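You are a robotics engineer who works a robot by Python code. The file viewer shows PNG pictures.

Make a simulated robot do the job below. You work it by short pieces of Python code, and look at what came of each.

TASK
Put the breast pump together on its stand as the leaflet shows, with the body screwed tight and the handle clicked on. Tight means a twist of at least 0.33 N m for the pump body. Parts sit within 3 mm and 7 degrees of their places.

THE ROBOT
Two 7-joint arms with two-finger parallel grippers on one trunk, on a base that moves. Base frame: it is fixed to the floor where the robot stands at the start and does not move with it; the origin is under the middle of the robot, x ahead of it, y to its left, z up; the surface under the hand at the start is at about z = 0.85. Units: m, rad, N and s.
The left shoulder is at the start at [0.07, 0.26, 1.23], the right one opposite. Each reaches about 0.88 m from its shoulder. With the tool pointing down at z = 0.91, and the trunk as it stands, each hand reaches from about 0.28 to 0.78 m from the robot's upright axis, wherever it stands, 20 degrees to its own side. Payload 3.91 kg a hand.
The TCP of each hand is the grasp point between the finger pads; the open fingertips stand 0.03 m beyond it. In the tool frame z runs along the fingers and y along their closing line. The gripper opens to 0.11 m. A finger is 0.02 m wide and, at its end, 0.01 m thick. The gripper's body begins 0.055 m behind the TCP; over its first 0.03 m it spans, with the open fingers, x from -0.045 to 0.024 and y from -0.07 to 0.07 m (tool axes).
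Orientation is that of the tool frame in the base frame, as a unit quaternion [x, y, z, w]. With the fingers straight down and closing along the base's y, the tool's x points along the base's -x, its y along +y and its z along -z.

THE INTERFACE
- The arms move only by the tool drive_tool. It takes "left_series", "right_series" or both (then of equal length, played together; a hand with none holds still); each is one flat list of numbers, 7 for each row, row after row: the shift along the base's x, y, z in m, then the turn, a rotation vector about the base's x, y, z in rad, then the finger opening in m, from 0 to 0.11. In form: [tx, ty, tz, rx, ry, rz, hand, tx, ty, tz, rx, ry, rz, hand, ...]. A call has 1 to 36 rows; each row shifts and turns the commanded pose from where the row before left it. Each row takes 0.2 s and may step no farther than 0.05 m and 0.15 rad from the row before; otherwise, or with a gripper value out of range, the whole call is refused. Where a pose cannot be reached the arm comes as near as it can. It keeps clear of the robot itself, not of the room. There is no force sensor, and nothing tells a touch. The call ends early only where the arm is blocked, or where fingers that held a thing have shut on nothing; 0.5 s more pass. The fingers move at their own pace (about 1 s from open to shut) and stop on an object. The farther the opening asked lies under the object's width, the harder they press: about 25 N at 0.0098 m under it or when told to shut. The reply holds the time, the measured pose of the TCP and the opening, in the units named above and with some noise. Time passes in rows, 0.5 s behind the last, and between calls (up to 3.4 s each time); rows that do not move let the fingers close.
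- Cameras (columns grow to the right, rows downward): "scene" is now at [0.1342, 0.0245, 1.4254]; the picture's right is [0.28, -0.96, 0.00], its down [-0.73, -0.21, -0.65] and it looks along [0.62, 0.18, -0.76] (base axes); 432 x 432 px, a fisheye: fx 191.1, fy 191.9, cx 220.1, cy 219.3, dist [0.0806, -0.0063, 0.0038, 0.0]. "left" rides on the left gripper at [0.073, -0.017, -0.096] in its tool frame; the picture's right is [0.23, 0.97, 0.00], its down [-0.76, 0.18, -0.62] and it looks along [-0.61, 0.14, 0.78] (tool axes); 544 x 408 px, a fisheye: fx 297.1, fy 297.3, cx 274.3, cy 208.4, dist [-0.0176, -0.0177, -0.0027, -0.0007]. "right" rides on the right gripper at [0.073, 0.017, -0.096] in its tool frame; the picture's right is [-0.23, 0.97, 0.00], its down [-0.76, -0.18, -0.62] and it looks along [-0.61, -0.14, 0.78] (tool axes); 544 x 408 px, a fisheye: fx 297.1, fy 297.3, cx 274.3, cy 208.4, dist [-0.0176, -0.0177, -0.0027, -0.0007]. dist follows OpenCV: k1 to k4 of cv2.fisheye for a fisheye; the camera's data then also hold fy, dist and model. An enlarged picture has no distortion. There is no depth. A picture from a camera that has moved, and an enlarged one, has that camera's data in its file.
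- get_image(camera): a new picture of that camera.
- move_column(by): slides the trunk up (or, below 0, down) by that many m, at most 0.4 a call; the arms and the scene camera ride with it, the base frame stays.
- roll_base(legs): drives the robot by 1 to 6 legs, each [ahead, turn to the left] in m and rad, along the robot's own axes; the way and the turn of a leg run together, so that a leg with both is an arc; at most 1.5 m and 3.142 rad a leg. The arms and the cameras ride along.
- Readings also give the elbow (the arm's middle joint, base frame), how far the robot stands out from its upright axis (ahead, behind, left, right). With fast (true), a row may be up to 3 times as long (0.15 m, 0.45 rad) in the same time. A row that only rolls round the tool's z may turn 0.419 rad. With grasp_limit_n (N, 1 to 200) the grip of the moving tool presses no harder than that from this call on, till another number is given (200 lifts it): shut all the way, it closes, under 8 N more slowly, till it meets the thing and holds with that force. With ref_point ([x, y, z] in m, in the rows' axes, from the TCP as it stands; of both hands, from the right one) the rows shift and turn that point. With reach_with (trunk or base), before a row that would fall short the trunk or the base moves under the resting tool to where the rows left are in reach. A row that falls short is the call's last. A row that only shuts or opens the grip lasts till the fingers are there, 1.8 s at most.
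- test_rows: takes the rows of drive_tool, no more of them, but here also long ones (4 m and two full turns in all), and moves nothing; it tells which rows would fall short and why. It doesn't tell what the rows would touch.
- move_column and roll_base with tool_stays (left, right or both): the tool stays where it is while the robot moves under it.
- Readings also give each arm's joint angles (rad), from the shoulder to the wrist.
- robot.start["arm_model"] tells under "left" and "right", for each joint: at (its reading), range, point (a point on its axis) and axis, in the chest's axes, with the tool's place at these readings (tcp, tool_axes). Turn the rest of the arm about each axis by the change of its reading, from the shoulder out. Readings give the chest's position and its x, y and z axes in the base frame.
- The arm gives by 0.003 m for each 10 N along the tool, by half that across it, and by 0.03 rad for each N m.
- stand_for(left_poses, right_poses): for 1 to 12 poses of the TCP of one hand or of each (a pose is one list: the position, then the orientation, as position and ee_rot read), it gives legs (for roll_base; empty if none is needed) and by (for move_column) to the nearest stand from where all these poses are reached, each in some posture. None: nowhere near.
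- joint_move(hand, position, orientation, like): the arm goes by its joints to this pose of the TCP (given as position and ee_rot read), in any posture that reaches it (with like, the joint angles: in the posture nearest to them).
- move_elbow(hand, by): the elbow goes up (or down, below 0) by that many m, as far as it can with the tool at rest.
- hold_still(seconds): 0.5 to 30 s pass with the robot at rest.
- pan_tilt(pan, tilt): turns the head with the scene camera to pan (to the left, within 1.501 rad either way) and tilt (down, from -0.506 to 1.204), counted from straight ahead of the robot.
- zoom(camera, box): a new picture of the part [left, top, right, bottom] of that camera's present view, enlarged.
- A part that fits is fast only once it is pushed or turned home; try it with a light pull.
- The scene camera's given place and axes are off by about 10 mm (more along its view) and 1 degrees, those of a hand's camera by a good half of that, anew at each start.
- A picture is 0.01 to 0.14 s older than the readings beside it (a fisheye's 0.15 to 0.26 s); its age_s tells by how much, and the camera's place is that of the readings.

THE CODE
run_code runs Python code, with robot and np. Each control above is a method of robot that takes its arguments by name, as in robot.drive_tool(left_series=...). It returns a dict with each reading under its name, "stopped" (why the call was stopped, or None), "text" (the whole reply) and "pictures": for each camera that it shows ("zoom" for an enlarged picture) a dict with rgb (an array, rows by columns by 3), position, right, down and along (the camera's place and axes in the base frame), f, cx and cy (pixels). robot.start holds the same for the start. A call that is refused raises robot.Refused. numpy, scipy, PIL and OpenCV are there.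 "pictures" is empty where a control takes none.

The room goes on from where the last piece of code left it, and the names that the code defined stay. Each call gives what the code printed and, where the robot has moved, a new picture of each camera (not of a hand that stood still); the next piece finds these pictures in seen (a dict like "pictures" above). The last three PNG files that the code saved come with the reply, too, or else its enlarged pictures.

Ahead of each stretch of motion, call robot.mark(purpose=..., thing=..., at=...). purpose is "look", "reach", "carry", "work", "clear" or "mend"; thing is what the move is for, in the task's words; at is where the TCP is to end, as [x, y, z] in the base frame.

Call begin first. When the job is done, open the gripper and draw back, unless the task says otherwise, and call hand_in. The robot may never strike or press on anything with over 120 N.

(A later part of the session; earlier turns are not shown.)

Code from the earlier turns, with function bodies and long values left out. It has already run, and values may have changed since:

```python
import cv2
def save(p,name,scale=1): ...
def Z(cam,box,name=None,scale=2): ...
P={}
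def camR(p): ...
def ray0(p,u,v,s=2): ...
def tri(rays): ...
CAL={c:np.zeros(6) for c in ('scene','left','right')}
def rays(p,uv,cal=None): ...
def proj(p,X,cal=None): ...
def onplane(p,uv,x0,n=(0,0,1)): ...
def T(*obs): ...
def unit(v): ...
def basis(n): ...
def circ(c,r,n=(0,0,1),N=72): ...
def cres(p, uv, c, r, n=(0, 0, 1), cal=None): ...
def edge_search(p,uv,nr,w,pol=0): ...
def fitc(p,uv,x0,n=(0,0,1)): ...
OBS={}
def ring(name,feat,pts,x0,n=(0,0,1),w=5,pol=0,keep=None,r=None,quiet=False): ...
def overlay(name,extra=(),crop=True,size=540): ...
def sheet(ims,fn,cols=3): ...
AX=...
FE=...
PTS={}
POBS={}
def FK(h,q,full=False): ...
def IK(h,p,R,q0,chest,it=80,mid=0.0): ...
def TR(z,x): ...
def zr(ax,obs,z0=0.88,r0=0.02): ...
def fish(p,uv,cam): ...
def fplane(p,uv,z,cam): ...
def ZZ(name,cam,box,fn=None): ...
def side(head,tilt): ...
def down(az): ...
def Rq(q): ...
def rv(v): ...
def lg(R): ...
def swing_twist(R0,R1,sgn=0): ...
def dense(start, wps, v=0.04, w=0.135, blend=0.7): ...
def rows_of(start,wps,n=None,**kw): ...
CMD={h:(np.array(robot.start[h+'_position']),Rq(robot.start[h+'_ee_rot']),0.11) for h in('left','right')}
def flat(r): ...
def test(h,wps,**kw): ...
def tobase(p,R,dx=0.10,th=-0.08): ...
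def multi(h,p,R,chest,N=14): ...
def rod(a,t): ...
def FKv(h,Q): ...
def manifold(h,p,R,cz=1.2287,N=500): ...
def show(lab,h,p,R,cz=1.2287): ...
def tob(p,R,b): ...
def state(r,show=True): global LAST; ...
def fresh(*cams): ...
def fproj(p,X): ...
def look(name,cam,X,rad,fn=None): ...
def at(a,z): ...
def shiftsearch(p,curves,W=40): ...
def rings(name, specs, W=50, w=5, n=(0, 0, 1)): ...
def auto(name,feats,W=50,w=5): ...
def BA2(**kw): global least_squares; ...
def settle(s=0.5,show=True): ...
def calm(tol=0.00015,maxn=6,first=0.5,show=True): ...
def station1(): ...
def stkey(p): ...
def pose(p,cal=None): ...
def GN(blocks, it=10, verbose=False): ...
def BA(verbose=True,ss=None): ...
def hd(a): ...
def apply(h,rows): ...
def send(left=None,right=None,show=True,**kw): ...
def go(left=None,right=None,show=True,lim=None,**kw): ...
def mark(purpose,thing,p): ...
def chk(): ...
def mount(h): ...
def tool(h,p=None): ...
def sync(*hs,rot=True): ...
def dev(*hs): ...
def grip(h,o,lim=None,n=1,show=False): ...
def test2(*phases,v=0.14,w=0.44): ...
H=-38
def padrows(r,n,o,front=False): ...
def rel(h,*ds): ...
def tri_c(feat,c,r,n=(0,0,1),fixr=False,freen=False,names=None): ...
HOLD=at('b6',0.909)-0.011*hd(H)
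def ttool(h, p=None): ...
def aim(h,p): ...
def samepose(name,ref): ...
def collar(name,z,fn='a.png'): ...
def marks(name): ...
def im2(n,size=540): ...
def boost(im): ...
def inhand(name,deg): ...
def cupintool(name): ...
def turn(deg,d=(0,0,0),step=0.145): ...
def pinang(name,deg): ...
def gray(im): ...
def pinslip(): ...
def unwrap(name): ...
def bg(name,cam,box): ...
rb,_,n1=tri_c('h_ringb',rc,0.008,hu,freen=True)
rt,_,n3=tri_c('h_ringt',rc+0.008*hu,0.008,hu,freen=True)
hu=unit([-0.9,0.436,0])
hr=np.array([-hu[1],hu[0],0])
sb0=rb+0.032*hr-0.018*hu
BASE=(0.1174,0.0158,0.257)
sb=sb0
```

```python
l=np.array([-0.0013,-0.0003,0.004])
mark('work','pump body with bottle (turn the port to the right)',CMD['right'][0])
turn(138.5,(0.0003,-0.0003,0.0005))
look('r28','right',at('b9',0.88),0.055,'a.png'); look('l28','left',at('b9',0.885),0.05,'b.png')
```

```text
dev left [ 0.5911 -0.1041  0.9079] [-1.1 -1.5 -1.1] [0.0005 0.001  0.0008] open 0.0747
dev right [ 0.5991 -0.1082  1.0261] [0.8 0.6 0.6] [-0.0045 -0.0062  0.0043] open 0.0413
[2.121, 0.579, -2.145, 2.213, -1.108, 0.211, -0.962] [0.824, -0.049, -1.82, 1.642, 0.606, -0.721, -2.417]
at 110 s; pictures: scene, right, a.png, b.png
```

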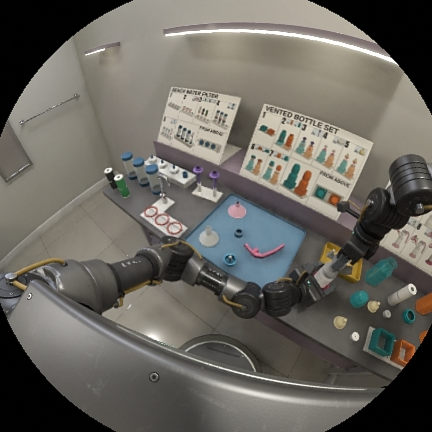

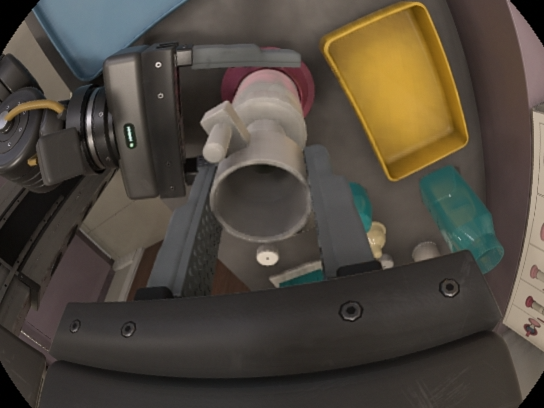

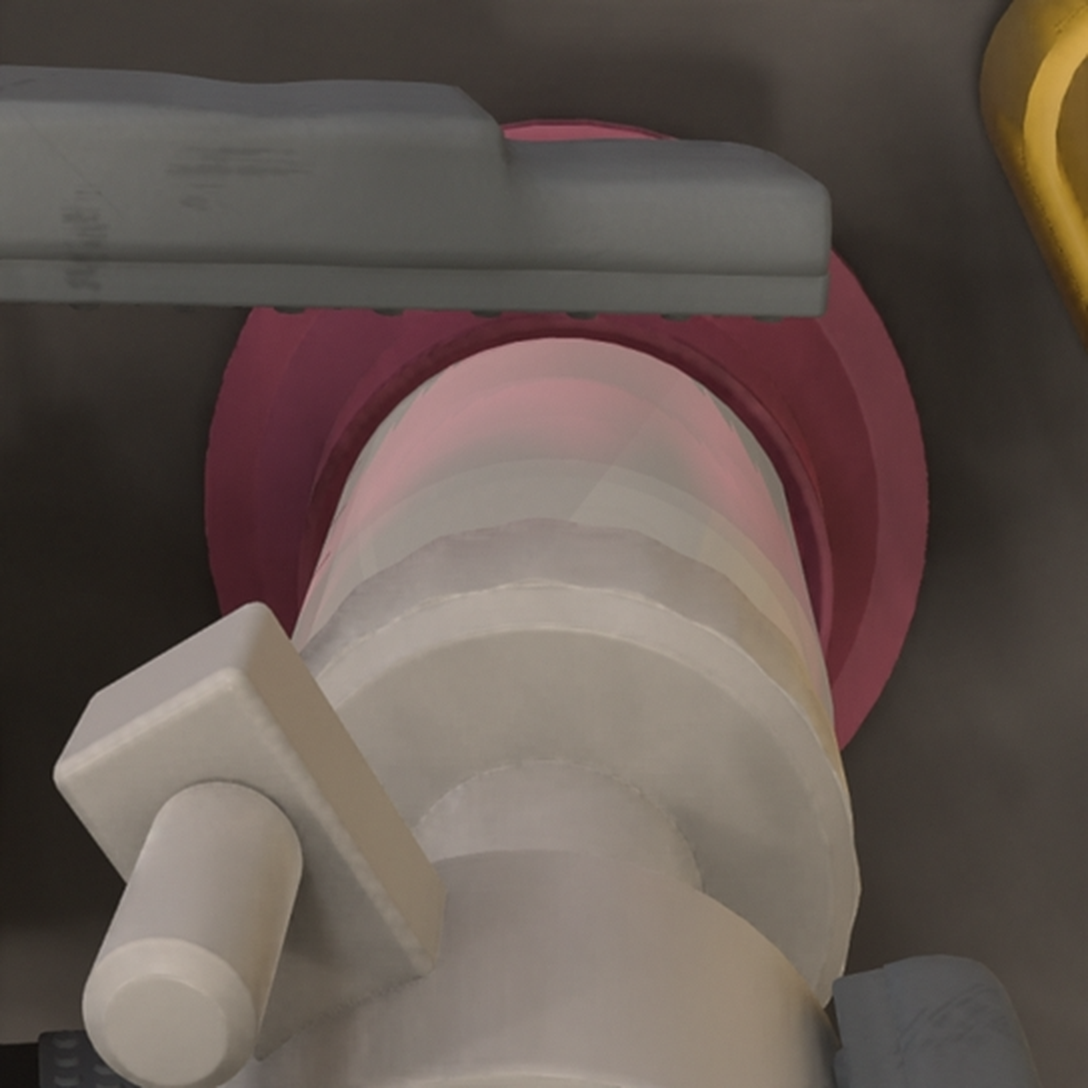

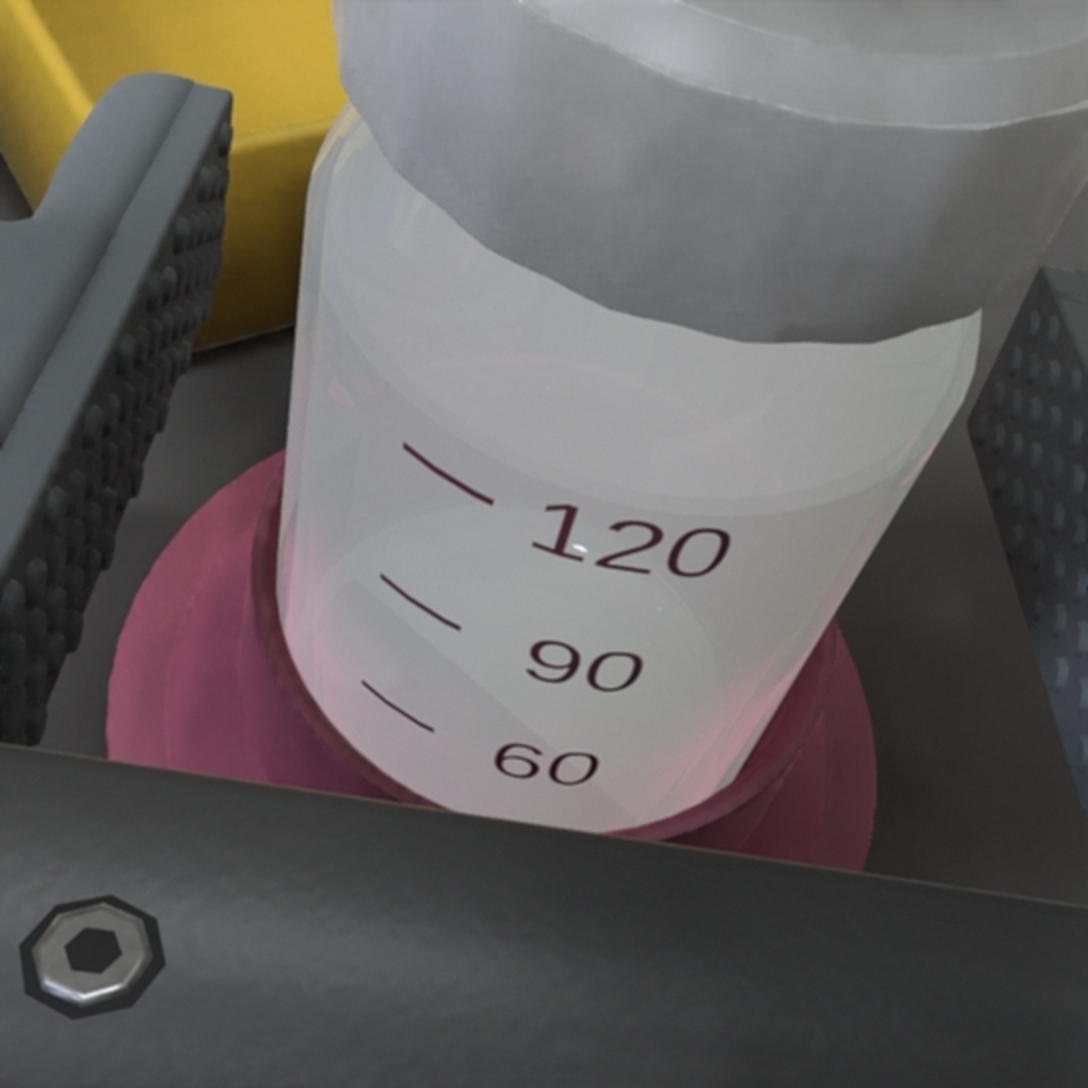

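```python
mark('clear','pump body',at('b9',1.09))
send(right=[[0,0,-0.001,0,0,0,0],[0]*6+[0.06]],show=False)
mark('reach','diaphragm',at('dia',0.908))
W=[(at('b9',1.095),None,None),([0.59,0.05,1.09],down(20),0.035),(at('dia',1.0),down(350),None),(at('dia',0.945),None,None)]
test('right',W)
go(right=W); calm(show=False); dev()
look('r29','right',at('dia',0.88),0.035,'a.png'); auto('r29',['dia_out','dia_in'],60)
look('r29s','right',at('sh',0.885),0.045); auto('r29s',['sh_hole'],60)
look('s29','scene',at('b9',0.99),0.06,'b.png')
BA(False); print(AX['dia'],FE['dia_out'],PTS['diapin'],ttool('right')[0],CAL['right'])
```

```text
6 every row is in reach
stopped: None t 114.6 chest [0.117, 0.0147, 1.229]
left [ 0.5923 -0.1034  0.9081] err mm [ 0.1 -0.8 -0.9] rot err [-0.0004  0.0034  0.0015] open 0.0747 q [ 0.82 -0.05 -1.82  1.64  0.61 -0.72 -2.42] el [0.39 0.3  0.97]
right [0.521  0.1901 0.9436] err mm [ 0.1  0.6 -1.4] rot err [-0.004   0.0003 -0.0017] open 0.0352 q [ 1.81 -0.22 -1.97  1.63 -1.11  0.21  0.71] el [ 0.57 -0.02  1.3 ]
dev left [ 0.5911 -0.104   0.9078] [-1.  -1.4 -1.2] [0.0004 0.0011 0.0009] open 0.0747
dev right [0.519  0.1894 0.9436] [-1.9 -0.1 -1.4] [-0.0031 -0.0024  0.0005] open 0.0352
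r29 dia_out d mm [-2.2 -1.1  0. ] dr 0.11 70
r29 dia_in d mm [-2.2 -1.1  0. ] dr 0.07 72
r29s sh_hole d mm [-1.7 -1.   0. ] dr 0.01 72
[0.5205 0.1893] ['dia', np.float64(0.8766879483835965), np.float64(0.021372798625937002)] [0.5205 0.1893 0.8946] [0.5202 0.1902 0.9432] [ 0.0045 -0.0018 -0.0008 -0.0002  0.005   0.0027]
at 116 s; pictures: scene, right, a.png, b.png
```

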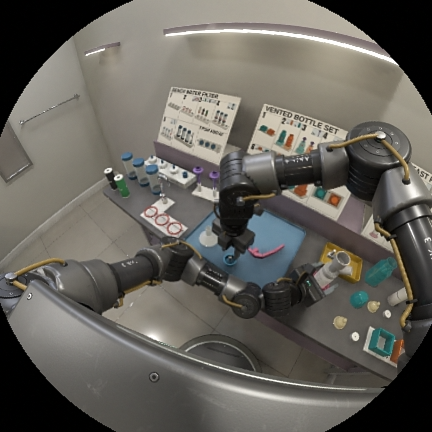

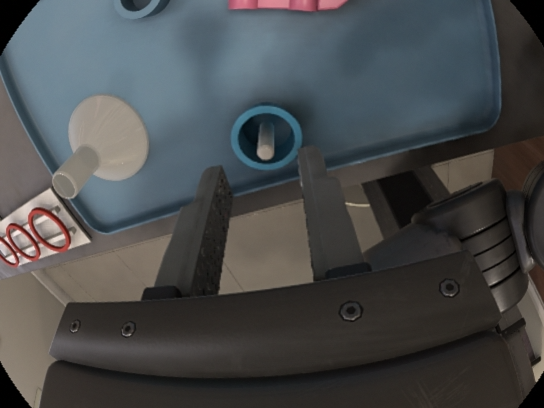

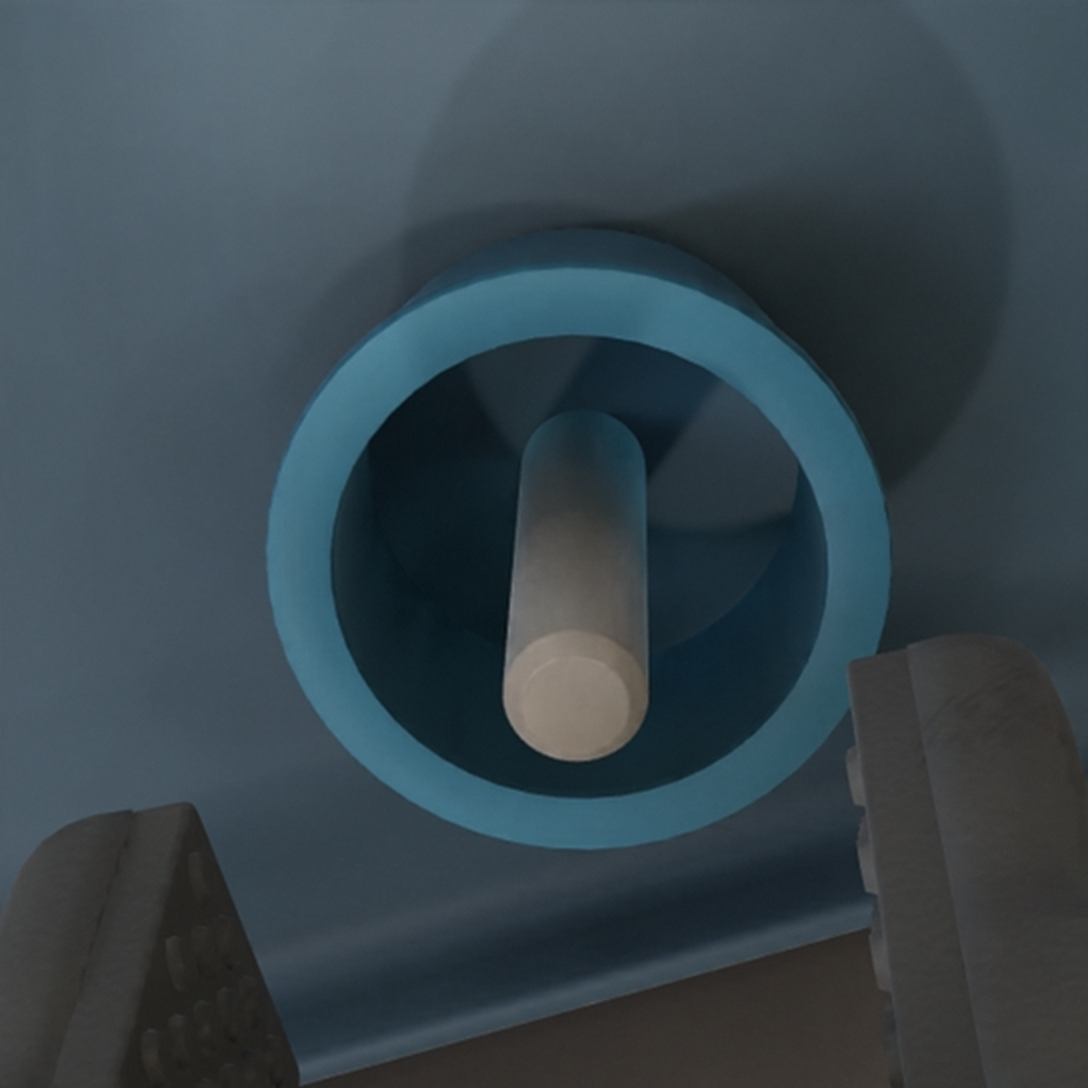

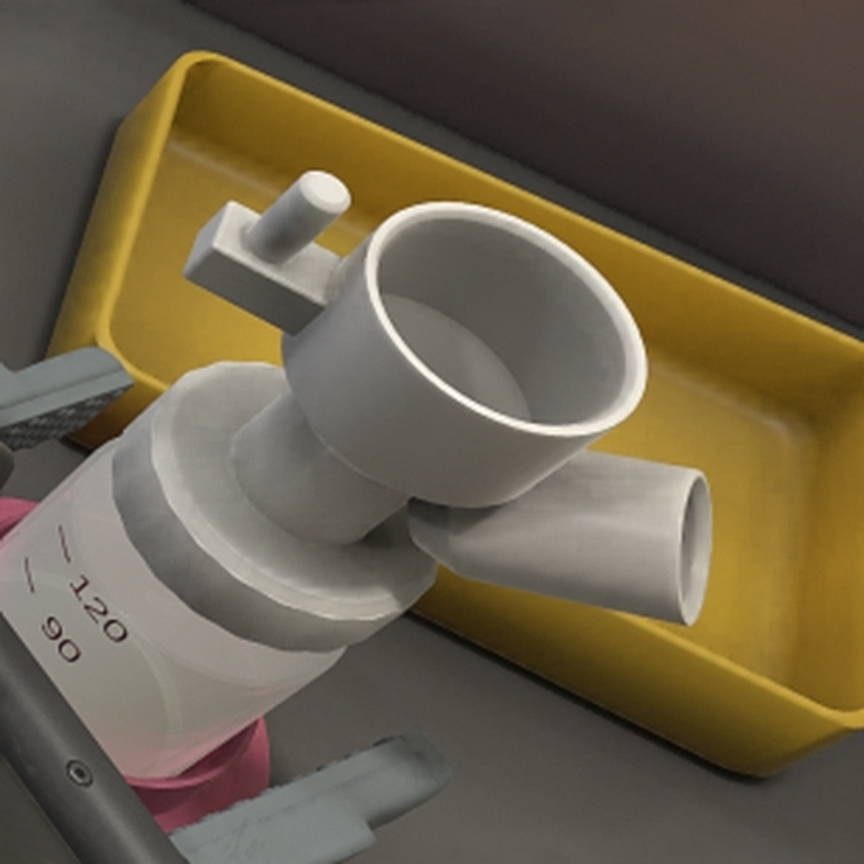

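```python
o=rings('s29',[('u29',at('b9',1.024),0.0214,-1)],30,4); print(o)
AX['p']=o['u29'][0][:2].copy(); FE['u29']=['p',1.024,0.0214]
g=aim('right',at('dia',0.9088))
go(right=[(g+[0,0,0.015],None,0.024),(g,None,None)],v=0.015,show=False)
grip('right',0,18); fresh(); dev('right')
assert 0.005<LAST['right_opening']<0.011
mark('carry','diaphragm',at('p',1.057))
go(right=[(g+[0.005,0,0.06],None,None),([0.59,0.04,1.115],None,None),(at('p',1.115),None,None),(at('p',1.085),None,None)],show=False); calm(show=False); dev()
look('r30','right',at('p',1.03),0.05,'a.png'); look('s30','scene',at('p',1.03),0.045,'b.png'); ZZ('l30','left',[170,0,490,10],'c.png')
```

```text
s29 u29 d mm [ 1.7 -0.4  0. ] dr 0.11 72
{'u29': (array([ 0.601 , -0.1086,  1.024 ]), np.float64(0.021514008011905023))}
right opening 0.0083
dev right [0.5205 0.1902 0.9077] [-0.7  1.6 -2.9] [-0.001  -0.001   0.0022] open 0.0083
dev left [ 0.5911 -0.1042  0.9078] [-1.1 -1.6 -1.2] [0.0004 0.0012 0.0007] open 0.0747
dev right [ 0.6006 -0.1082  1.0829] [-0.4  0.4 -2.1] [-0.003  -0.     -0.0001] open 0.0083
at 123 s; pictures: scene, right, a.png, b.png, c.png
```

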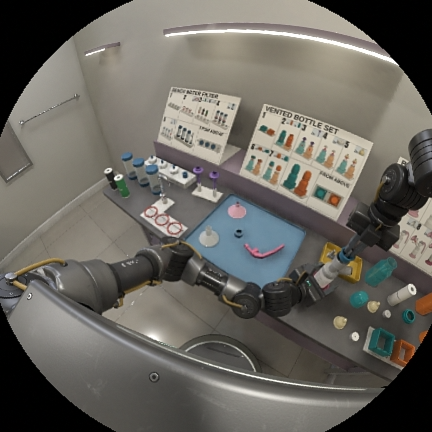

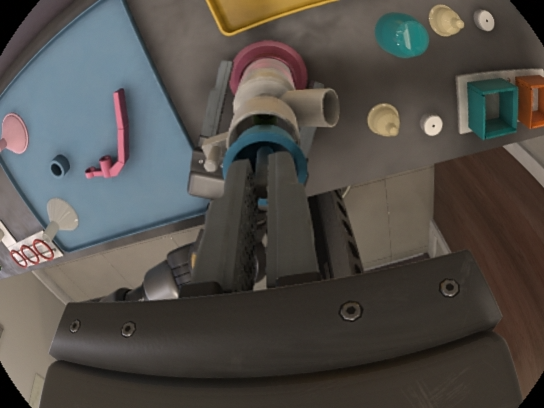

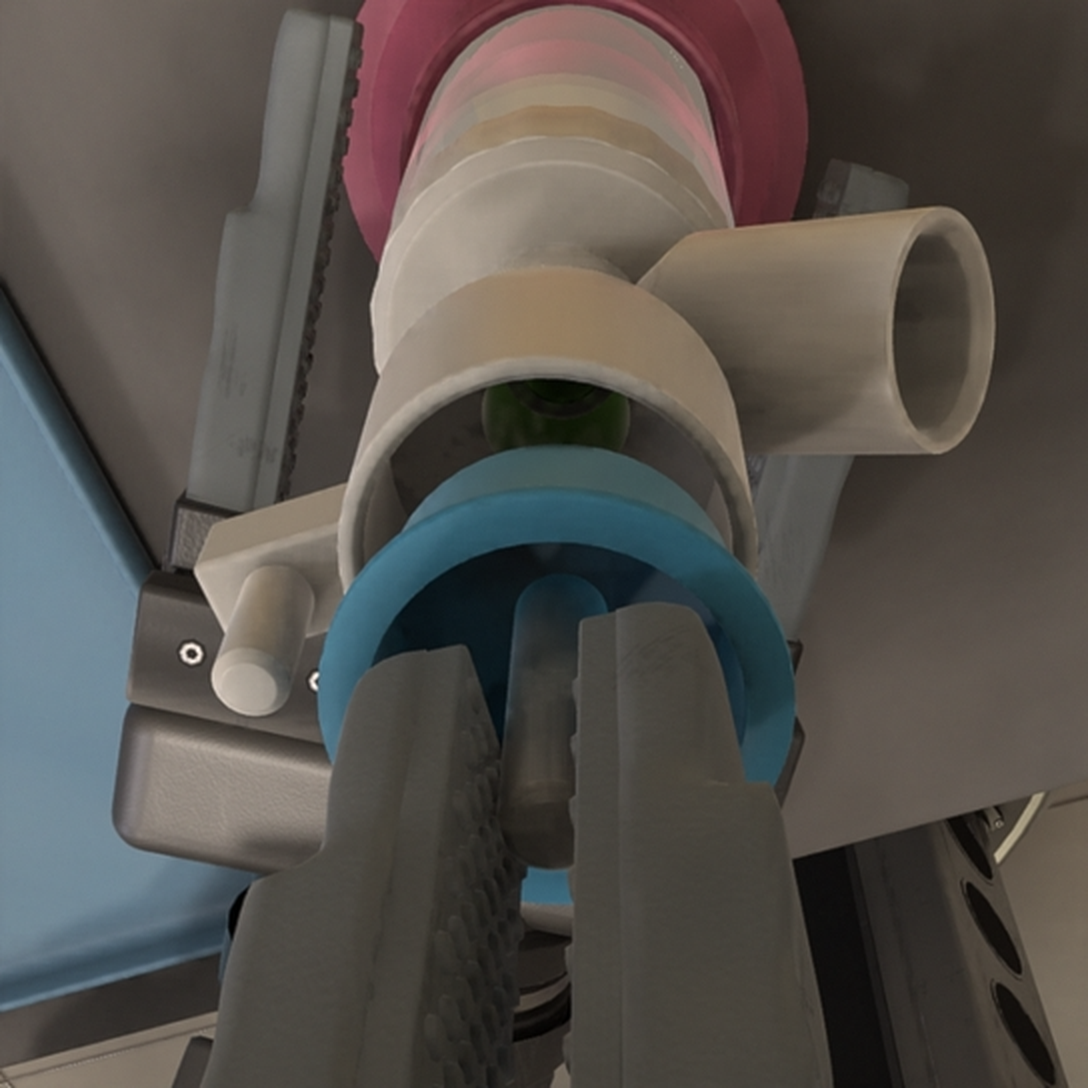

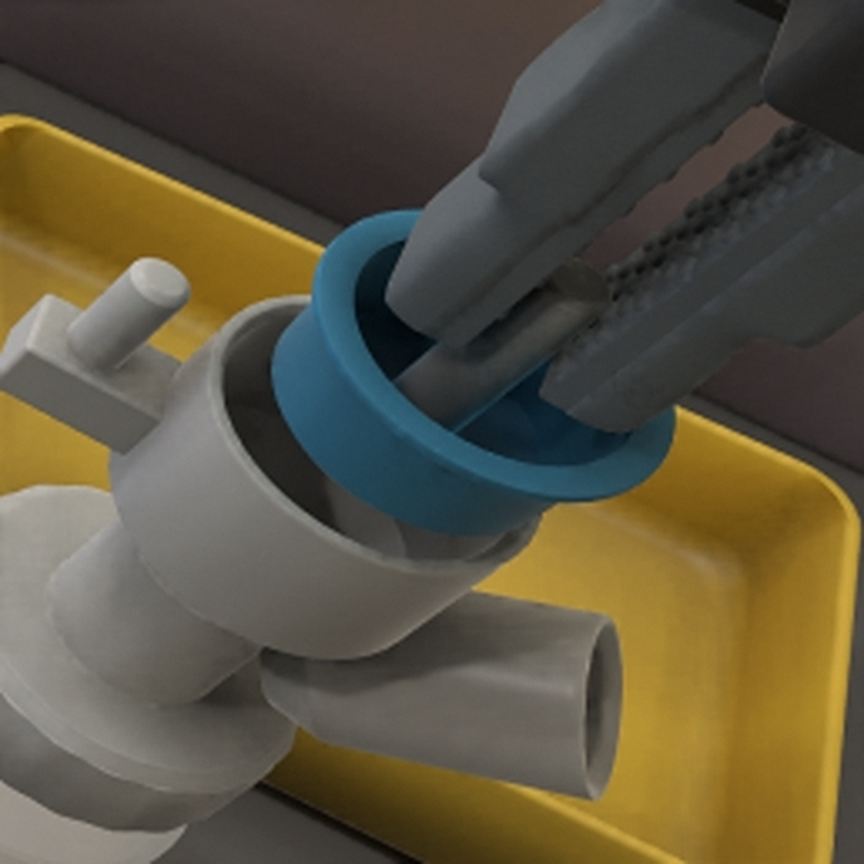

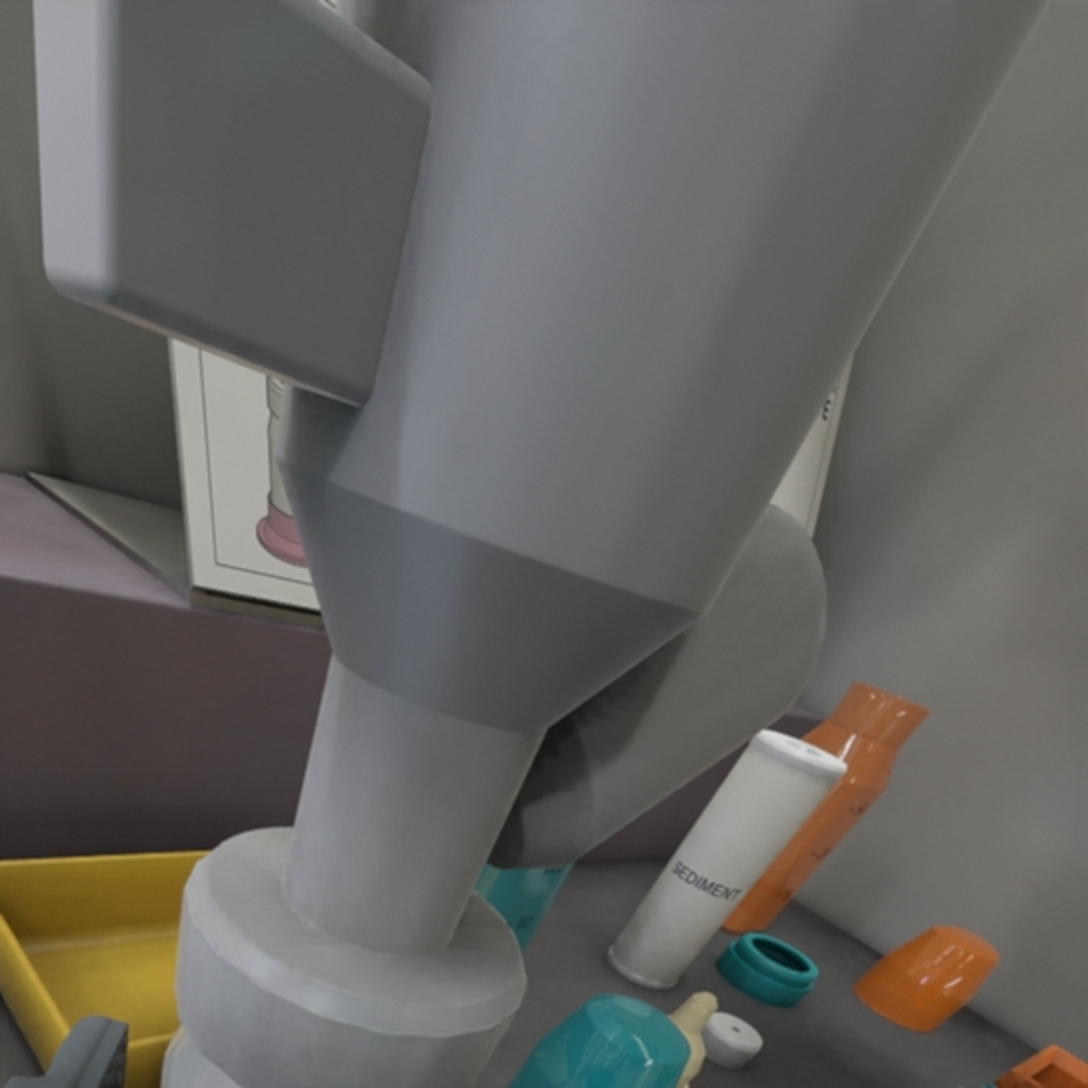

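```python
ring('r30','u29',[(337,550),(400,420),(550,358),(700,425),(757,560)],1.024,keep=lambda u,v:v<560,w=4)
ring('s30','u29',[(295,295),(210,355),(250,470),(350,551),(450,573),(530,540)],1.024,keep=lambda u,v:v>295+(u-305)*0.95,w=3,pol=-1)
ring('r30','d30',[(318,705),(385,548),(555,487),(730,552),(796,705)],1.052,keep=lambda u,v:v<740,w=4)
ring('s30','d30',[(400,210),(312,290),(375,410),(480,482),(580,502),(676,425)],1.052,keep=lambda u,v:v>210+(u-415)*0.77,w=3)
ring('r30','d30b',[(410,520),(470,467),(555,445),(650,470),(712,525)],1.033,keep=lambda u,v:v<520,w=4)
ring('s30','d30b',[(273,375),(310,455),(400,521),(470,536),(510,528)],1.033,keep=lambda u,v:v>365+(u-273)*0.66,w=3)
AX['d30']=AX['p'].copy(); FE['d30']=['d30',1.052,0.0214]; FE['d30b']=['d30',1.033,0.018]
POBS['pin2']=[('s29',324,192),('s30',158,281),('r30',245,686)]; PTS['pin2']=at('p',1.031)+[0,0.03,0]
def rep(*aa):
    for a in aa: print(a,AX[a],[(f,np.round(FE[f][1:],4)) for f in FE if FE[f][0]==a])
BA(False); rep('p','d30'); print(PTS['pin2']-at('p',FE['u29'][1]))
```

```text
r30 u29 c [ 0.6017 -0.1077  1.024 ] r 0.0213 n 31 rms 0.61
s30 u29 c [ 0.6004 -0.1082  1.024 ] r 0.0216 n 32 rms 0.59
r30 d30 c [ 0.6005 -0.1088  1.052 ] r 0.0212 n 32 rms 0.68
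s30 d30 c [ 0.5978 -0.1085  1.052 ] r 0.0216 n 31 rms 0.62
r30 d30b c [ 0.6    -0.1086  1.033 ] r 0.0175 n 22 rms 0.42
s30 d30b c [ 0.5976 -0.1085  1.033 ] r 0.0174 n 25 rms 0.48
p [ 0.6012 -0.1079] [('u29', array([1.0235, 0.0215]))]
d30 [ 0.5994 -0.1087] [('d30', array([1.0505, 0.0216])), ('d30b', array([1.0313, 0.0174]))]
[0.0031 0.0323 0.0076]
at 123 s; pictures: none, as the robot has not moved
```

```python
z0=tool('right')[0][2]
go(right=rel('right',[0.0018,0.0008,-0.004],[0,0,-0.0255]),v=0.007,show=False); settle(show=False); dev('right'); print(tool('right')[0][2]-z0)
look('r31','right',at('p',1.02),0.04,'a.png'); look('s31','scene',at('p',1.02),0.04,'b.png')
```

```text
dev right [ 0.6023 -0.1083  1.0592] [-0.5 -0.5  3.7] [-0.0011 -0.0031  0.0025] open 0.0083
-0.023754656599079826
at 125 s; pictures: scene, right, a.png, b.png
```

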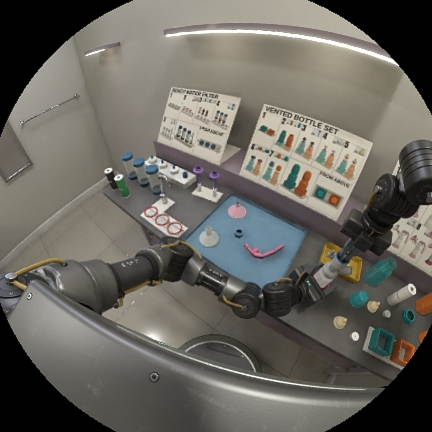

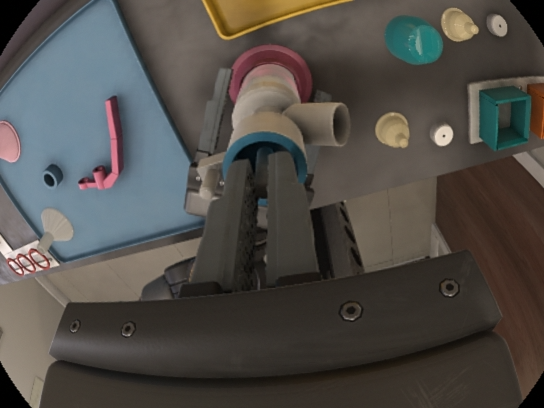

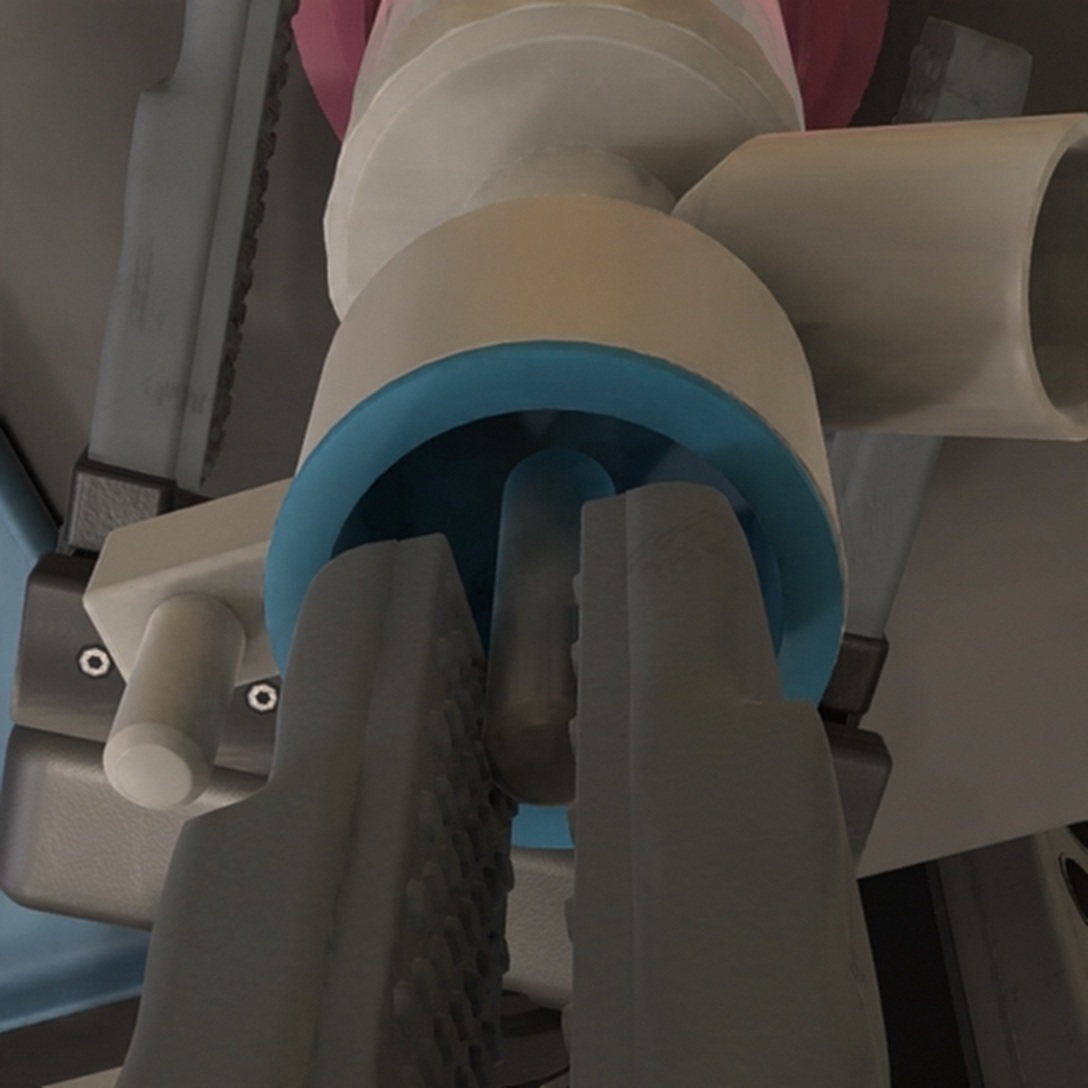

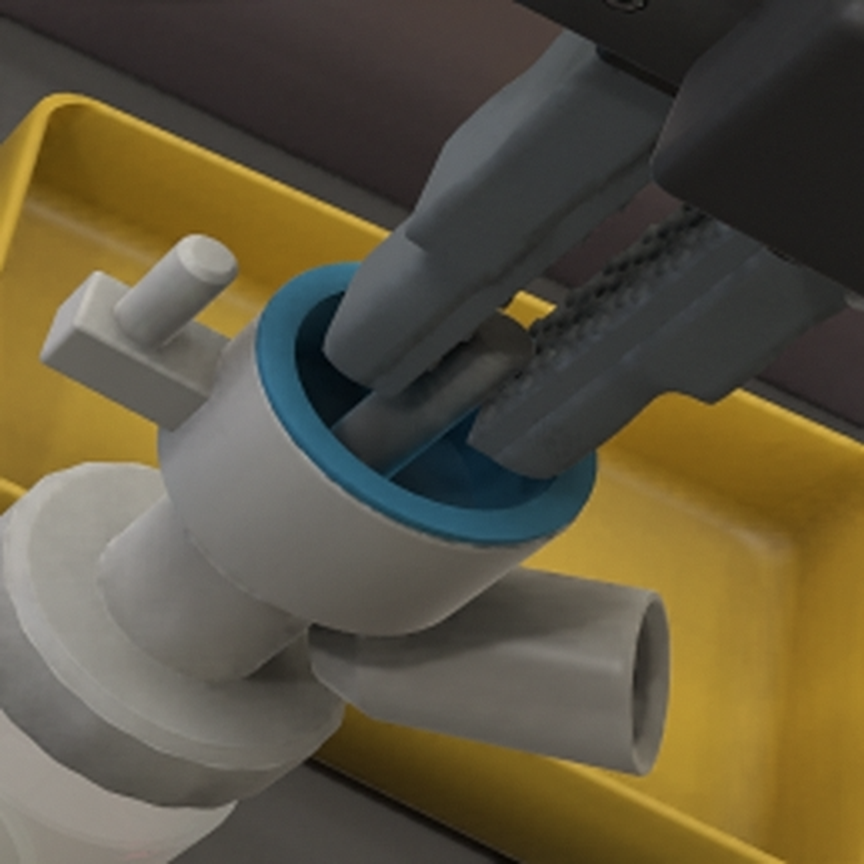

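```python
rb,_,_=tri_c('h_ringb',rb,0.009,hu,fixr=True); sb,_,_=tri_c('h_sockb',sb,0.009,hu,fixr=True); rt,_,_=tri_c('h_ringt',rt,0.009,hu,fixr=True)
HO={'tip_o':[('l_handle',203,829),('r2_handle',171,377)],'tip_i':[('l_handle',244,851),('r2_handle',179,419)],
 'k2_o':[('l_handle',267,605),('r2_handle',493,450),('r11h',860,858)],'k2_i':[('l_handle',326,641),('r2_handle',492,497),('r11h',861,826)],
 'k1_o':[('l_handle',412,379),('r2_handle',803,568),('r11h',622,783)],'k1_i':[('l_handle',467,444),('r2_handle',777,610),('r11h',633,755)],
 'top_o':[('l_handle',572,348),('r2_handle',906,675)],'top_i':[('l_handle',651,384),('r2_handle',913,731),('r11h',478,651)]}
HP={k:T(*o)[0] for k,o in HO.items()}
HM=np.array([hr,np.cross(hu,hr),hu]).T
HL={k:(HP[k]-sb)@HM for k in HP}; print(HL,(rb-sb)@HM,(rt-sb)@HM,FE['bot_bot'],FE['cu_rim'])
k1=(HP['k1_o']+HP['k1_i'])/2; k2=(HP['k2_o']+HP['k2_i'])/2
Rg=side(-37.1,65); tipc=k1+0.025*unit(k2-k1); tipc[2]=0.8555+0.002+0.0042
pg=tipc-0.029*Rg[:,2]; print(pg,k1,k2)
az=84.5; HF=np.array([hd(az),np.cross([0,0,1],hd(az)),[0,0,1]]).T; sbf=at('p',1.0125)+0.032*hd(az)
Rf=HF@HM.T@Rg; pf=sbf+HF@HM.T@(pg-sb); print(pf,Rf)
L1=[(HOLD-0.065*hd(H)+[0,0,0.01],None,0.075),([0.535,0.02,0.965],side(-37,35),0.03),(pg-0.05*Rg[:,2],Rg,None)]
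test2({'left':L1,'right':[(at('p',1.11),None,None),([0.6,-0.22,1.12],side(80,45),None,-1)]},{'left':[(pg,None,None),(pg+[0,0,0.1],None,None),(pf+[0,0.05,0.05],Rf,None),(pf+[0,0,0.03],None,None),(pf,None,None)]})
test2({'left':L1,'right':[(at('p',1.11),None,None),([0.6,-0.22,1.05],side(85,35),None,-1)]},{'left':[(at('p',0.92)-0.08*hd(-22),side(-22,12),None),(at('p',0.905)-0.011*hd(-22),None,None)]})
```

```text
h_ringb [0.6047 0.1656 0.8639] r 0.0090  [('r11h', 0.7), ('l_handle', 0.4)]
h_sockb [0.607  0.1292 0.8637] r 0.0090  [('r11h', 1.1), ('l_handle', 0.7)]
h_ringt [0.5975 0.1692 0.8635] r 0.0090  [('l_handle', 0.9), ('s_dia', 1.0)]
{'tip_o': array([ 0.0443,  0.0082, -0.0922]), 'tip_i': array([ 0.0381,  0.0087, -0.0921]), 'k2_o': array([ 0.0438,  0.0084, -0.0448]), 'k2_i': array([ 0.0357,  0.0078, -0.0458]), 'k1_o': array([0.0345, 0.0076, 0.004 ]), 'k1_i': array([ 0.0262,  0.0082, -0.0003]), 'top_o': array([0.0182, 0.007 , 0.0224]), 'top_i': array([0.008 , 0.0078, 0.0247])} [-0.0318  0.0002  0.0179] [-0.0319 -0.0002  0.026 ] ['bot', np.float64(0.8578091538969781), np.float64(0.025971973125256786)] ['cu', np.float64(0.8575215170377299), np.float64(0.036874353052436734)]
[0.6023 0.0949 0.888 ] [0.5921 0.1026 0.8716] [0.6305 0.0736 0.8718]
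[ 0.5833 -0.041   1.0018] [[-0.4037  0.094   0.91  ]
 [ 0.2165  0.9763 -0.0048]
 [-0.8889  0.1951 -0.4145]]
[5, 14] left hand would fall short: row 12, 13, 14 (row 12: the arm would meet the robot's body; short by 0.007 m and 0.192 rad; another posture of the arm reaches the last pose; with reach_with the robot looks for a place from which the rows are in reach)
[5, 8] left hand would fall short: row 8 (row 8: joint 2 at its end (1 is at the shoulder); short by 0.039 m and 0.087 rad; another posture of the arm reaches the last pose; with reach_with the robot looks for a place from which the rows are in reach)
at 125 s; pictures: scene
```

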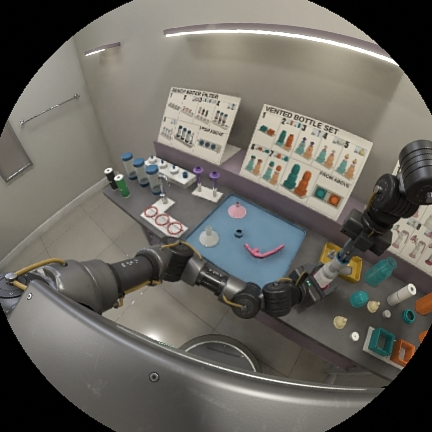

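```python
phi=264.5; n=hd(phi)*np.cos(np.radians(35))+[0,0,np.sin(np.radians(35))]; pm=at('p',0.9937)+0.0458*hd(phi)
KEY=[('left','hpick',pg,Rg),('left','hplace',pf,Rf),('left','hold22',at('p',0.905)-0.011*hd(-22),side(-22,12)),('left','hold28',at('p',0.905)-0.011*hd(-28),side(-28,12)),('left','sh',at('sh',0.92),down(-20)),('left','cu',at('cu',0.92),down(-60)),('right','ins',pm+0.1*n,side(phi-180,35)),('right','press',at('p',1.1)+[0,0.03,0],down(350)),
('left','ho',[0.56,-0.02,1.15],side(-90,0)),('right','ho',[0.56,-0.1,1.15],side(90,0))]
print([k[1] for k in KEY])
for th in(0.08,0,-0.08,-0.16):
    o=[]
    for h,nm,p,R in KEY:
        Q,mg,el=manifold(h,*tob(p,R,(BASE[0],BASE[1],th)),1.229,250); m=Q[:,2]<-0.5
        o.append(mg[m].max() if m.any() else -1)
    print(th,np.round(o,2))
```

```text
['hpick', 'hplace', 'hold22', 'hold28', 'sh', 'cu', 'ins', 'press', 'ho', 'ho']
0.08 [0.55 0.03 0.16 0.26 0.39 0.36 0.45 0.43 0.5  0.29]
0 [ 0.48 -1.    0.18  0.17  0.37  0.37  0.51  0.46  0.42  0.36]
-0.08 [ 0.41 -1.    0.25  0.23  0.34  0.36  0.57  0.44  0.33  0.44]
-0.16 [ 0.33 -1.    0.24  0.26  0.28  0.35  0.65  0.38  0.25  0.52]
at 125 s; pictures: none, as the robot has not moved
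```

```python
def hgrasp(tilt,flip=False):
    Rg=side(-37.1,tilt)@(rv([0,0,np.pi]) if flip else np.eye(3)); tipc=k1+0.025*unit(k2-k1); tipc[2]=0.858+0.01*np.cos(np.radians(tilt))
    pg=tipc-0.029*Rg[:,2]; return pg,Rg,sbf+HF@HM.T@(pg-sb),HF@HM.T@Rg
for b in[(0.1174,0.0158,0.0),(0.04,0.0,-0.05),(0.04,0.0,-0.25)]:
    for tilt in(65,45):
        a=hgrasp(tilt); show('%s tilt %d'%(b,tilt),'left',*tob(a[2],a[3],b))
for tilt in(88,70):
    for fl in(False,True):
        a=hgrasp(tilt,fl); show('R pick %d %s'%(tilt,fl),'right',*tob(a[0],a[1],BASE)); show('R place','right',*tob(a[2],a[3],BASE))
```

```text
(0.1174, 0.0158, 0.0) tilt 65 n=0
(0.1174, 0.0158, 0.0) tilt 45 n=0
(0.04, 0.0, -0.05) tilt 65 n=71
    j5<-.6 mg 0.13 [ 0.94  0.1  -1.24  1.94 -0.63 -1.87  1.65] el [0.38 0.27 1.01]
    mid mg 0.16 [ 1.14  0.15 -1.6   1.96 -0.01 -1.85  1.41] el [0.41 0.29 1.07]
    j5>.6 mg 0.13 [ 1.35  0.09 -1.97  1.94  0.63 -1.87  1.16] el [0.44 0.27 1.14]
(0.04, 0.0, -0.05) tilt 45 n=31
    j5<-.6 mg 0.09 [ 1.99 -0.31 -2.16  1.79 -1.29 -0.39 -2.72] el [0.4  0.12 1.36]
    mid mg 0.01 [ 0.86  0.01 -1.09  1.88  0.03 -1.99  0.89] el [0.37 0.23 0.99]
(0.04, 0.0, -0.25) tilt 65 n=16
    mid mg 0.01 [ 1.11  0.35 -1.56  2.13 -0.05 -2.    1.5 ] el [0.4  0.36 1.07]
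(0.04, 0.0, -0.25) tilt 45 n=10
    j5<-.6 mg 0.19 [ 2.06 -0.21 -2.3   2.01 -1.28 -0.37 -2.46] el [0.4  0.16 1.38]
R pick 88 False n=44
    j5<-.6 mg 0.40 [ 1.72  0.04 -2.1   1.66 -1.07  0.08  0.93] el [ 0.45 -0.25  1.27]
    mid mg 0.04 [ 1.94 -0.15 -2.53  1.71 -0.57  0.23  1.14] el [ 0.43 -0.19  1.34]
R place n=26
    j5>.6 mg 0.19 [-0.22 -0.21 -0.69  2.33  0.98 -0.19 -0.56] el [ 0.01 -0.16  0.87]
R pick 88 True n=38
    j5<-.6 mg 0.43 [ 1.73  0.03 -2.13  1.66 -1.04  0.09 -2.2 ] el [ 0.45 -0.25  1.27]
    mid mg 0.02 [ 1.95 -0.16 -2.55  1.71 -0.54  0.23 -1.99] el [ 0.42 -0.18  1.34]
R place n=32
    j5>.6 mg 0.19 [-0.22 -0.21 -0.7   2.33  0.99 -0.19  2.58] el [ 0.01 -0.16  0.87]
R pick 70 False n=30
    j5<-.6 mg 0.22 [ 1.75 -0.18 -2.18  1.65 -1.23 -0.02  1.14] el [ 0.43 -0.17  1.28]
R place n=0
R pick 70 True n=23
    j5<-.6 mg 0.22 [ 1.75 -0.18 -2.18  1.65 -1.23 -0.02 -2.  ] el [ 0.43 -0.17  1.28]
R place n=0
at 125 s; pictures: none, as the robot has not moved
```

```python
pg,Rg,pf,Rf=hgrasp(70)
KEY=[('left','hplace',pf,Rf),('left','hold22',at('p',0.905)-0.011*hd(-22),side(-22,12)),('left','sh',at('sh',0.92),down(-20)),('left','cu60',at('cu',0.92)-[0.012,0,0],side(0,60)),('left','cu45',at('cu',0.91)-[0.015,0,0],side(0,45)),('right','ins',pm+0.1*n,side(phi-180,35)),('right','press',at('p',1.1)+[0,0.03,0],down(350)),
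('left','ho',[0.52,-0.02,1.15],side(-90,0)),('right','ho',[0.52,-0.1,1.15],side(90,0))]
print([k[1] for k in KEY])
for back,dth in[(0.08,0),(0.12,0),(0.08,-0.13),(0.12,-0.13),(0.15,-0.13),(0.12,-0.26),(0.16,-0.26)]:
    m_=0.257+dth/2; b=(BASE[0]-back*np.cos(m_),BASE[1]-back*np.sin(m_),0.257+dth); o=[]
    for h,nm,p,R in KEY:
        Q,mg,el=manifold(h,*tob(p,R,b),1.229,250); m=Q[:,2]<-0.5
        o.append(mg[m].max() if m.any() else -1)
    print(back,dth,np.round(o,2))
```

```text
['hplace', 'hold22', 'sh', 'cu60', 'cu45', 'ins', 'press', 'ho', 'ho']
0.08 0 [0.26 0.24 0.37 0.56 0.74 0.56 0.33 0.72 0.27]
0.12 0 [0.28 0.24 0.37 0.47 0.66 0.69 0.29 0.69 0.4 ]
0.08 -0.13 [0.31 0.33 0.37 0.57 0.8  0.67 0.36 0.68 0.38]
0.12 -0.13 [0.4  0.35 0.35 0.6  0.83 0.8  0.29 0.8  0.53]
0.15 -0.13 [0.41 0.34 0.36 0.6  0.8  0.8  0.27 0.82 0.65]
0.12 -0.26 [0.33 0.45 0.37 0.61 0.79 0.74 0.33 0.69 0.67]
0.16 -0.26 [0.46 0.46 0.37 0.61 0.84 0.76 0.26 0.84 0.82]
at 125 s; pictures: none, as the robot has not moved
```

```python
mark('clear','diaphragm',at('p',1.13))
send(right=[[0,0,0.002,0,0,0,0.028],[0]*6+[0.028]],show=False)
mark('reach','handle',pg)
L1=[(HOLD-0.06*hd(H)+[0,0,0.008],None,0.075),([0.54,0.025,0.96],side(-37,38),0.03),(pg-0.055*Rg[:,2],Rg,None)]
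rl=rows_of(CMD['left'],L1); rr=rows_of(CMD['right'],[(CMD['right'][0]+[0,0,0.04],None,None),(at('p',1.135)+0.016*hd(84.5),down(354.5),None)],v=0.025)
for i in range(len(rl)):
    if np.linalg.norm(rl[:i,:3].sum(0))<0.055: rl[i,6]=0.075
send(left=rl,right=padrows(rr,len(rl),0.028))
r=robot.roll_base(legs=[[-0.12,-0.13]],tool_stays='both'); state(r); print(r['robot x, y, heading'])
calm(first=1.5); dev()
look('l32','left',[0.615,0.12,0.865],0.065,'a.png'); look('r32','right',at('p',1.02),0.055,'b.png'); look('s32','scene',at('p',1.01),0.06,'c.png'); look('s32h','scene',[0.615,0.12,0.865],0.065)
```

```text
stopped: None t 129.1 chest [0.1181, 0.0141, 1.2295]
left [0.59   0.106  0.9395] err mm [ 0.9  1.1 -0.9] rot err [0.0002 0.0055 0.0002] open 0.03 q [ 1.55  0.11 -1.68  1.82 -1.22 -0.29 -0.8 ] el [0.48 0.39 1.22]
right [ 0.604  -0.093   1.1341] err mm [ 1.2 -1.  -0.9] rot err [-0.0039  0.0022 -0.006 ] open 0.0284 q [ 2.3   0.56 -2.01  2.12 -1.24  0.51  0.29] el [ 0.55 -0.32  1.44]
stopped: None t 132.8 chest [0.0004, -0.0076, 1.2295]
left [0.5916 0.1061 0.9402] err mm [ 2.5  1.2 -0.2] rot err [-0.0017  0.002   0.0042] open 0.03 q [ 1.56  0.23 -1.69  1.48 -1.14 -0.16 -1.11] el [0.4  0.36 1.22]
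right [ 0.6048 -0.0919  1.1345] err mm [ 2.   0.1 -0.5] rot err [-0.0018  0.0041 -0.    ] open 0.0284 q [ 2.17  0.19 -2.16  1.4  -1.23  0.66 -0.21] el [ 0.43 -0.26  1.43]
[0.0001, -0.0072, 0.124]
calm 134.3 [0.1299 0.0333 1.4256] 0.3
calm 134.9 [0.1298 0.0333 1.4256] 0.1
stopped: None t 134.9 chest [0.0003, -0.0078, 1.2295]
left [0.5915 0.1061 0.9402] err mm [ 2.4  1.2 -0.2] rot err [-0.0017  0.002   0.0042] open 0.03 q [ 1.56  0.23 -1.69  1.48 -1.14 -0.16 -1.11] el [0.4  0.36 1.22]
right [ 0.6048 -0.0921  1.1345] err mm [ 2.  -0.1 -0.5] rot err [-0.0018  0.0041 -0.    ] open 0.0284 q [ 2.17  0.19 -2.16  1.4  -1.23  0.66 -0.21] el [ 0.43 -0.26  1.43]
dev left [0.5908 0.1063 0.9391] [ 1.7  1.4 -1.2] [-0.0026  0.0009  0.0053] open 0.03
dev right [ 0.6035 -0.0922  1.1335] [ 0.7 -0.2 -1.5] [-0.0031  0.0056  0.0015] open 0.0284
at 135 s; pictures: scene, right, left, a.png, b.png, c.png
```

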